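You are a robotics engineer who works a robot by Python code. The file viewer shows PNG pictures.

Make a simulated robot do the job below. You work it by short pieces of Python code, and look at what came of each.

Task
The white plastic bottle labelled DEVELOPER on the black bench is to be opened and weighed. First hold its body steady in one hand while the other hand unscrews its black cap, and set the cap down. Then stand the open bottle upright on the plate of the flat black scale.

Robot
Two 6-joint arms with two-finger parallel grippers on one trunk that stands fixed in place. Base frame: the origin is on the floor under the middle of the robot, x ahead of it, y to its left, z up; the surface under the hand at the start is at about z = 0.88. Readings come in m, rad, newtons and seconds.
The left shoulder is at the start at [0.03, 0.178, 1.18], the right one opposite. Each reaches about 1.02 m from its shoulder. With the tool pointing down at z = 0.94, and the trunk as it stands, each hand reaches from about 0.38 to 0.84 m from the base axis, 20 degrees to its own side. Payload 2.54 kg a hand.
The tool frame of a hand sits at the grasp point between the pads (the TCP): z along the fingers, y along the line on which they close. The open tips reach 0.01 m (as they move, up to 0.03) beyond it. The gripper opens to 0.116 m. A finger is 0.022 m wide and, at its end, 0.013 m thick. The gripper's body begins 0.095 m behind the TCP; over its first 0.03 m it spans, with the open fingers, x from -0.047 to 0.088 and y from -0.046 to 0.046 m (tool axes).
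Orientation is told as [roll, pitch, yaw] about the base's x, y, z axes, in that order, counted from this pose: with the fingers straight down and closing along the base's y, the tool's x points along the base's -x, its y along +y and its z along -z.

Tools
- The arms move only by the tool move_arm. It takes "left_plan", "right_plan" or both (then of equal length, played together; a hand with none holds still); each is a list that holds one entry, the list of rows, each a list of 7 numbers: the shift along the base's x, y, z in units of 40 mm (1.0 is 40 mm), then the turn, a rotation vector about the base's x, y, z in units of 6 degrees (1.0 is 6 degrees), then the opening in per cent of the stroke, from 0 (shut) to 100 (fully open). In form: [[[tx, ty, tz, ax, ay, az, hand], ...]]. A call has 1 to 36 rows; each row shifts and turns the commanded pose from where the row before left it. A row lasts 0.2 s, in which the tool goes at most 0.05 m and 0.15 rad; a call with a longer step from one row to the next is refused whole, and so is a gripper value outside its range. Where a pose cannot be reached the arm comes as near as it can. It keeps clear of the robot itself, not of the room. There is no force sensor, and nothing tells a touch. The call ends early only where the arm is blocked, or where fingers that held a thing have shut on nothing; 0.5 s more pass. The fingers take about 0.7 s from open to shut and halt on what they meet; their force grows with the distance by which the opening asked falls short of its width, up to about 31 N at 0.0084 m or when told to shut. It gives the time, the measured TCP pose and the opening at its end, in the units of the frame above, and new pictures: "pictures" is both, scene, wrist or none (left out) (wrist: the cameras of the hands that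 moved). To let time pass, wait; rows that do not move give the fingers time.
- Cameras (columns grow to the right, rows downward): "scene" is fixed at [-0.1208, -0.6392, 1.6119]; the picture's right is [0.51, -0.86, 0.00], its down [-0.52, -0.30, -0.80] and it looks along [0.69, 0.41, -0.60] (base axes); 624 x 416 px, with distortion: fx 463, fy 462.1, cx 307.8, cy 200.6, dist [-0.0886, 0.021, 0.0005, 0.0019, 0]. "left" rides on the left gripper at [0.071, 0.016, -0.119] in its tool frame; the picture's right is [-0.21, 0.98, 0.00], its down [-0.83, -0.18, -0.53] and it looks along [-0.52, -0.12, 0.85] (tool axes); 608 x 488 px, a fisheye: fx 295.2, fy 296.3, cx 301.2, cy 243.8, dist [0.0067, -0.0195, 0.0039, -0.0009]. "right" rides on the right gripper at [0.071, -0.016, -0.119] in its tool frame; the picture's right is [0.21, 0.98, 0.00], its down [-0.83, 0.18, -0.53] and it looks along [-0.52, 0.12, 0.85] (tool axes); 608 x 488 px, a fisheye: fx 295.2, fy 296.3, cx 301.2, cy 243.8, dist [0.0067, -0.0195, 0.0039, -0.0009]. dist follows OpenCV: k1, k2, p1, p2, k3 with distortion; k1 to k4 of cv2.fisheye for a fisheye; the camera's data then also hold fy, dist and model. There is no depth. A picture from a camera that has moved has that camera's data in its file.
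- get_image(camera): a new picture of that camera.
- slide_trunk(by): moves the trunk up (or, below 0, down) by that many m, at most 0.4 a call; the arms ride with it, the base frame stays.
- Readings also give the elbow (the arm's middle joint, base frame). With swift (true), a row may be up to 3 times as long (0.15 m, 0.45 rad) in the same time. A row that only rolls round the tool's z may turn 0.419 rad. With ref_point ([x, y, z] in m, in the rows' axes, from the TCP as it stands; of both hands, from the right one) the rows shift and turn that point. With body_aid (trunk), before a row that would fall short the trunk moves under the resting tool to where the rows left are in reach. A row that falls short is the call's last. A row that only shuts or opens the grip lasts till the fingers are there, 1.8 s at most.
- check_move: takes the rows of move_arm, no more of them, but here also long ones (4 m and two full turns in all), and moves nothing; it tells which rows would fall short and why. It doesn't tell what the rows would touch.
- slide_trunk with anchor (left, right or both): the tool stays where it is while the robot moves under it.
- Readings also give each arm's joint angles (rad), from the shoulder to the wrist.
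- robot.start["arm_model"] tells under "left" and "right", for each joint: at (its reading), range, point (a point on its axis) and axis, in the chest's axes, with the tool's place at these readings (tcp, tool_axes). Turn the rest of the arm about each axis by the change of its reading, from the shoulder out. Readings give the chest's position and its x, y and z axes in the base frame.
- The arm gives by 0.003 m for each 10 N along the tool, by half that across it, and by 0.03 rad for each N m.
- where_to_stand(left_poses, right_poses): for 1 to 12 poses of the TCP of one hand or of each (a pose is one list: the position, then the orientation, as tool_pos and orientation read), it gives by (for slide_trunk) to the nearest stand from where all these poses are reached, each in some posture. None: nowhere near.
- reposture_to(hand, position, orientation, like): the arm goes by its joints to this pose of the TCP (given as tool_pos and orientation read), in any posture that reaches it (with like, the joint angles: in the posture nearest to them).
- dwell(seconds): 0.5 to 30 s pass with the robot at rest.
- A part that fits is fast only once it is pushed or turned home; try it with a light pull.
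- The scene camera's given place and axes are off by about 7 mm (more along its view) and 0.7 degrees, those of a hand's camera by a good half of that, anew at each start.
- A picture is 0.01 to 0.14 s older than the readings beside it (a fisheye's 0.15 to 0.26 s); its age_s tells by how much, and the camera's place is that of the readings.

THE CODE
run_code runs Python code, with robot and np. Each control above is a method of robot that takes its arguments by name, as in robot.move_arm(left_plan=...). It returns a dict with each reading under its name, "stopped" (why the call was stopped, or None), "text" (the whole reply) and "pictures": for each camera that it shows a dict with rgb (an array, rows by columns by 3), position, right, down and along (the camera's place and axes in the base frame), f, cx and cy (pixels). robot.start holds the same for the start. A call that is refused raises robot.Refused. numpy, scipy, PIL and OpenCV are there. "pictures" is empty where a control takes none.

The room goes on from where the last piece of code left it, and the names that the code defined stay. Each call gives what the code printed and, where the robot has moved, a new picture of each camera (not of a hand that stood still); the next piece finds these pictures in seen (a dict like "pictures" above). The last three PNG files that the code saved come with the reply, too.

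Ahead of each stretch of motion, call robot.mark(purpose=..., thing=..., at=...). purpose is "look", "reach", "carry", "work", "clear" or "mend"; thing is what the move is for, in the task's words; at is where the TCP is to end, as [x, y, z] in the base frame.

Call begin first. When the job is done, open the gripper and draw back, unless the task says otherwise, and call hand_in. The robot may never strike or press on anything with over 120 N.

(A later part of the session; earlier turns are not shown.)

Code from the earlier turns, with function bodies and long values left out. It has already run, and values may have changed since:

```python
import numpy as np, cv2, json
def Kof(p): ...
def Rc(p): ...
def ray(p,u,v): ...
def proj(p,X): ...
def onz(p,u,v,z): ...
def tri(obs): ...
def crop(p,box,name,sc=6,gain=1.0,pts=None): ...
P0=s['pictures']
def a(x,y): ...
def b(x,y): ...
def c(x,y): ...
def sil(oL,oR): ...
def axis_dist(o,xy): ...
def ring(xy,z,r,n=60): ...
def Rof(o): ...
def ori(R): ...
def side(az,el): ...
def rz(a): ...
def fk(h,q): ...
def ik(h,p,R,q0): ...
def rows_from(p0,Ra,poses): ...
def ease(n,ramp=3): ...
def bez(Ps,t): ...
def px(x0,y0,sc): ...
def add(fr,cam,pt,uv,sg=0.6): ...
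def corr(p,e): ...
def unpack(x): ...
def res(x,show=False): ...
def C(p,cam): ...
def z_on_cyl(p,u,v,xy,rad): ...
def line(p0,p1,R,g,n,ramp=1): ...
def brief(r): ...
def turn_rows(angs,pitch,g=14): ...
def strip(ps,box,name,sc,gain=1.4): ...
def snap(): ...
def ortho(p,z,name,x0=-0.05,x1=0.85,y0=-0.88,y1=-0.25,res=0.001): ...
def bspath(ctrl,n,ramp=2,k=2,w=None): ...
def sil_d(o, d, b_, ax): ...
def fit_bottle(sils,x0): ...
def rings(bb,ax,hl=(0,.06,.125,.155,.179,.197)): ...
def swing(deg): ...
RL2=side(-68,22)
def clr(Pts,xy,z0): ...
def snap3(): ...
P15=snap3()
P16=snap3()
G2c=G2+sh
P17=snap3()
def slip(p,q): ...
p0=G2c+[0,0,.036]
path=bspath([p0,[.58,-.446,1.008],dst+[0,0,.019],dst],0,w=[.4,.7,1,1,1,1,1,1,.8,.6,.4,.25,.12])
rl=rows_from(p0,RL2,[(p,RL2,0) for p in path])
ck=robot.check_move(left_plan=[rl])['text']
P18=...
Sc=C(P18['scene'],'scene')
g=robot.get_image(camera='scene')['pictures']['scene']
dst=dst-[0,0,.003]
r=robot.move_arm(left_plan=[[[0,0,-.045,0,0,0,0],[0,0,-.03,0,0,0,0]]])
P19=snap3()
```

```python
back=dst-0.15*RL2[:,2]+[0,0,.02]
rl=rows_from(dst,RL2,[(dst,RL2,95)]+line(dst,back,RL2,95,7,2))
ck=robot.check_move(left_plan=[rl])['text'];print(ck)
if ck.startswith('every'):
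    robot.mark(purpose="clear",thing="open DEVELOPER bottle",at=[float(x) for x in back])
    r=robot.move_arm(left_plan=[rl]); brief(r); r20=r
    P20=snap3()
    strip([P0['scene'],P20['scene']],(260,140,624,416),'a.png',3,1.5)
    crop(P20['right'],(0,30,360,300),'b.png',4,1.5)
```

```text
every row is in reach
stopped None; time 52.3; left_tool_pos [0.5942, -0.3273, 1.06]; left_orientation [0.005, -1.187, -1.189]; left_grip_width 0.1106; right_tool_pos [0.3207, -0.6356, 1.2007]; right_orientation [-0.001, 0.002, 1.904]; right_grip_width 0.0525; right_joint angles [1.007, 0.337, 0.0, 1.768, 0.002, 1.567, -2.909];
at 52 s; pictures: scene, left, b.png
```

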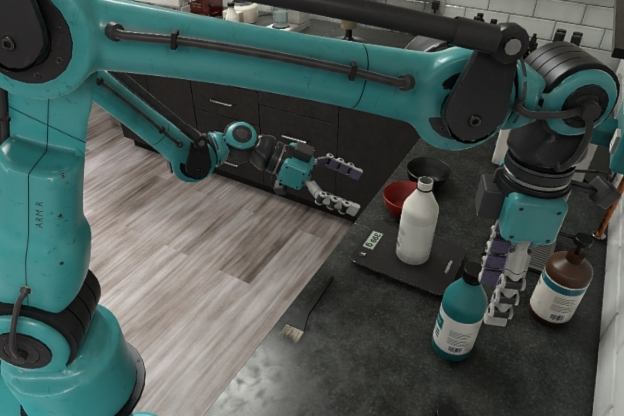

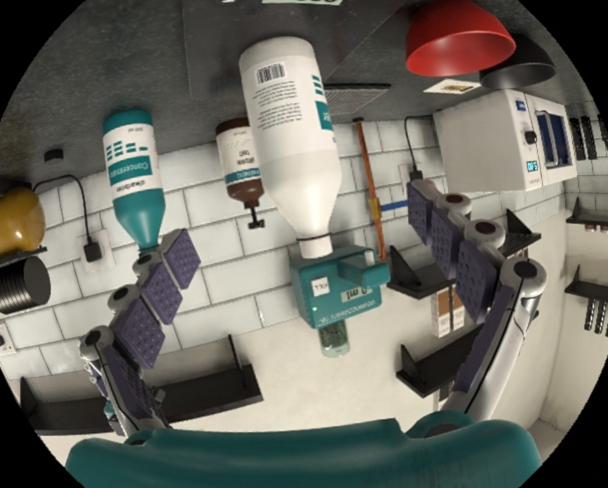

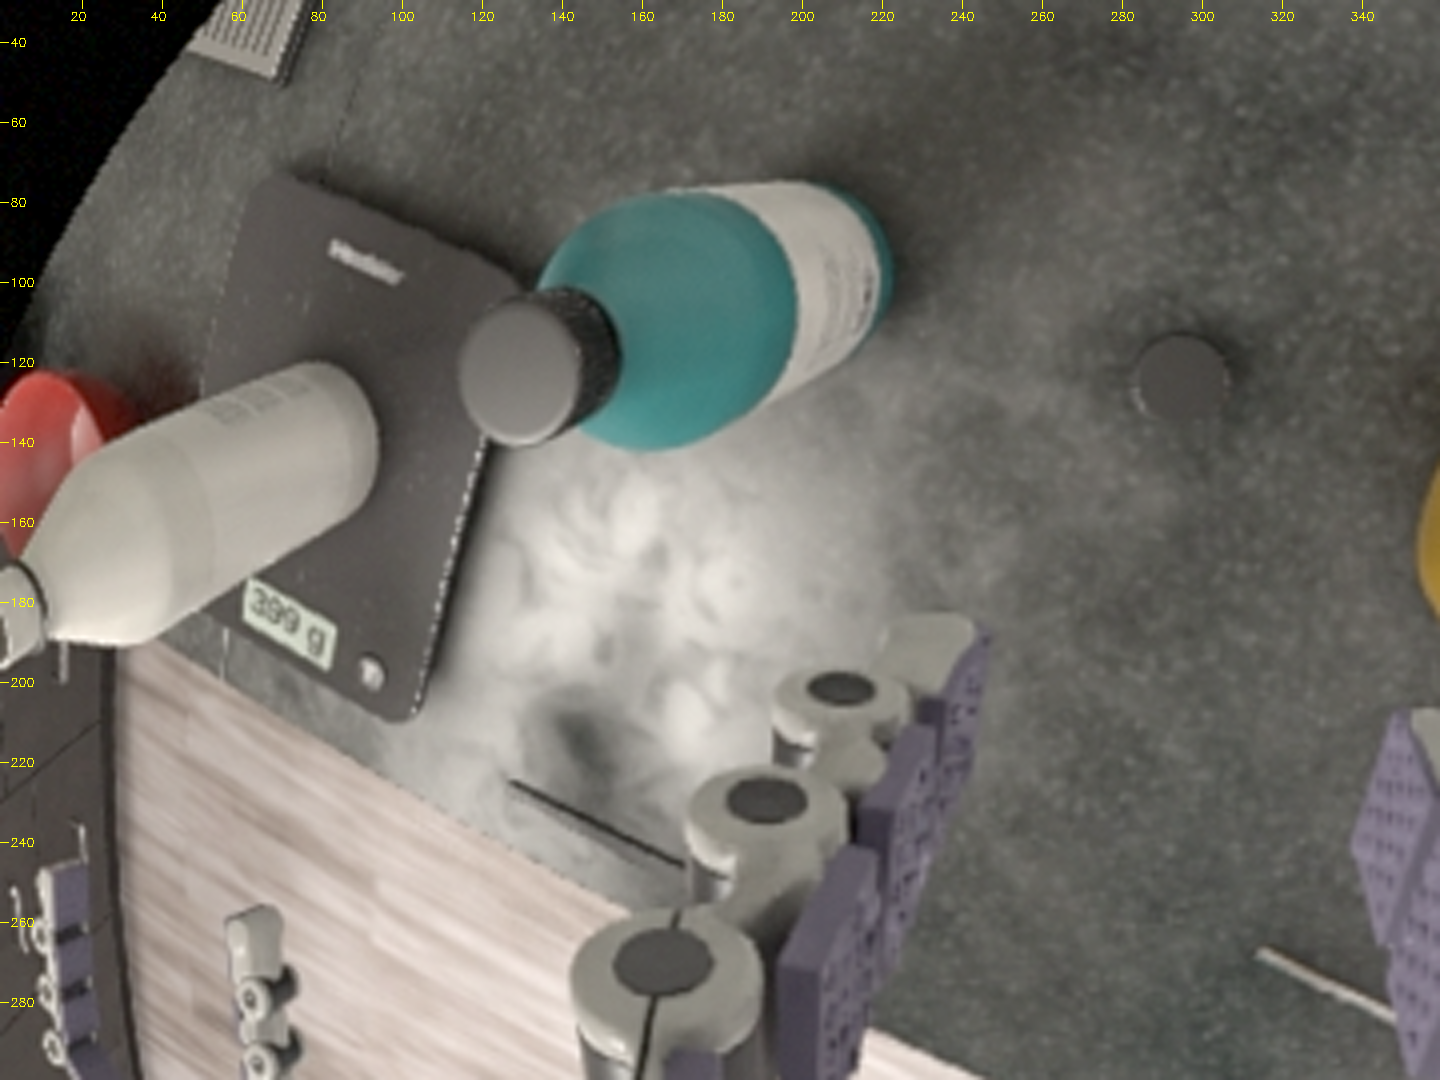

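Request:
hand_in()

```text
Handed in.
```

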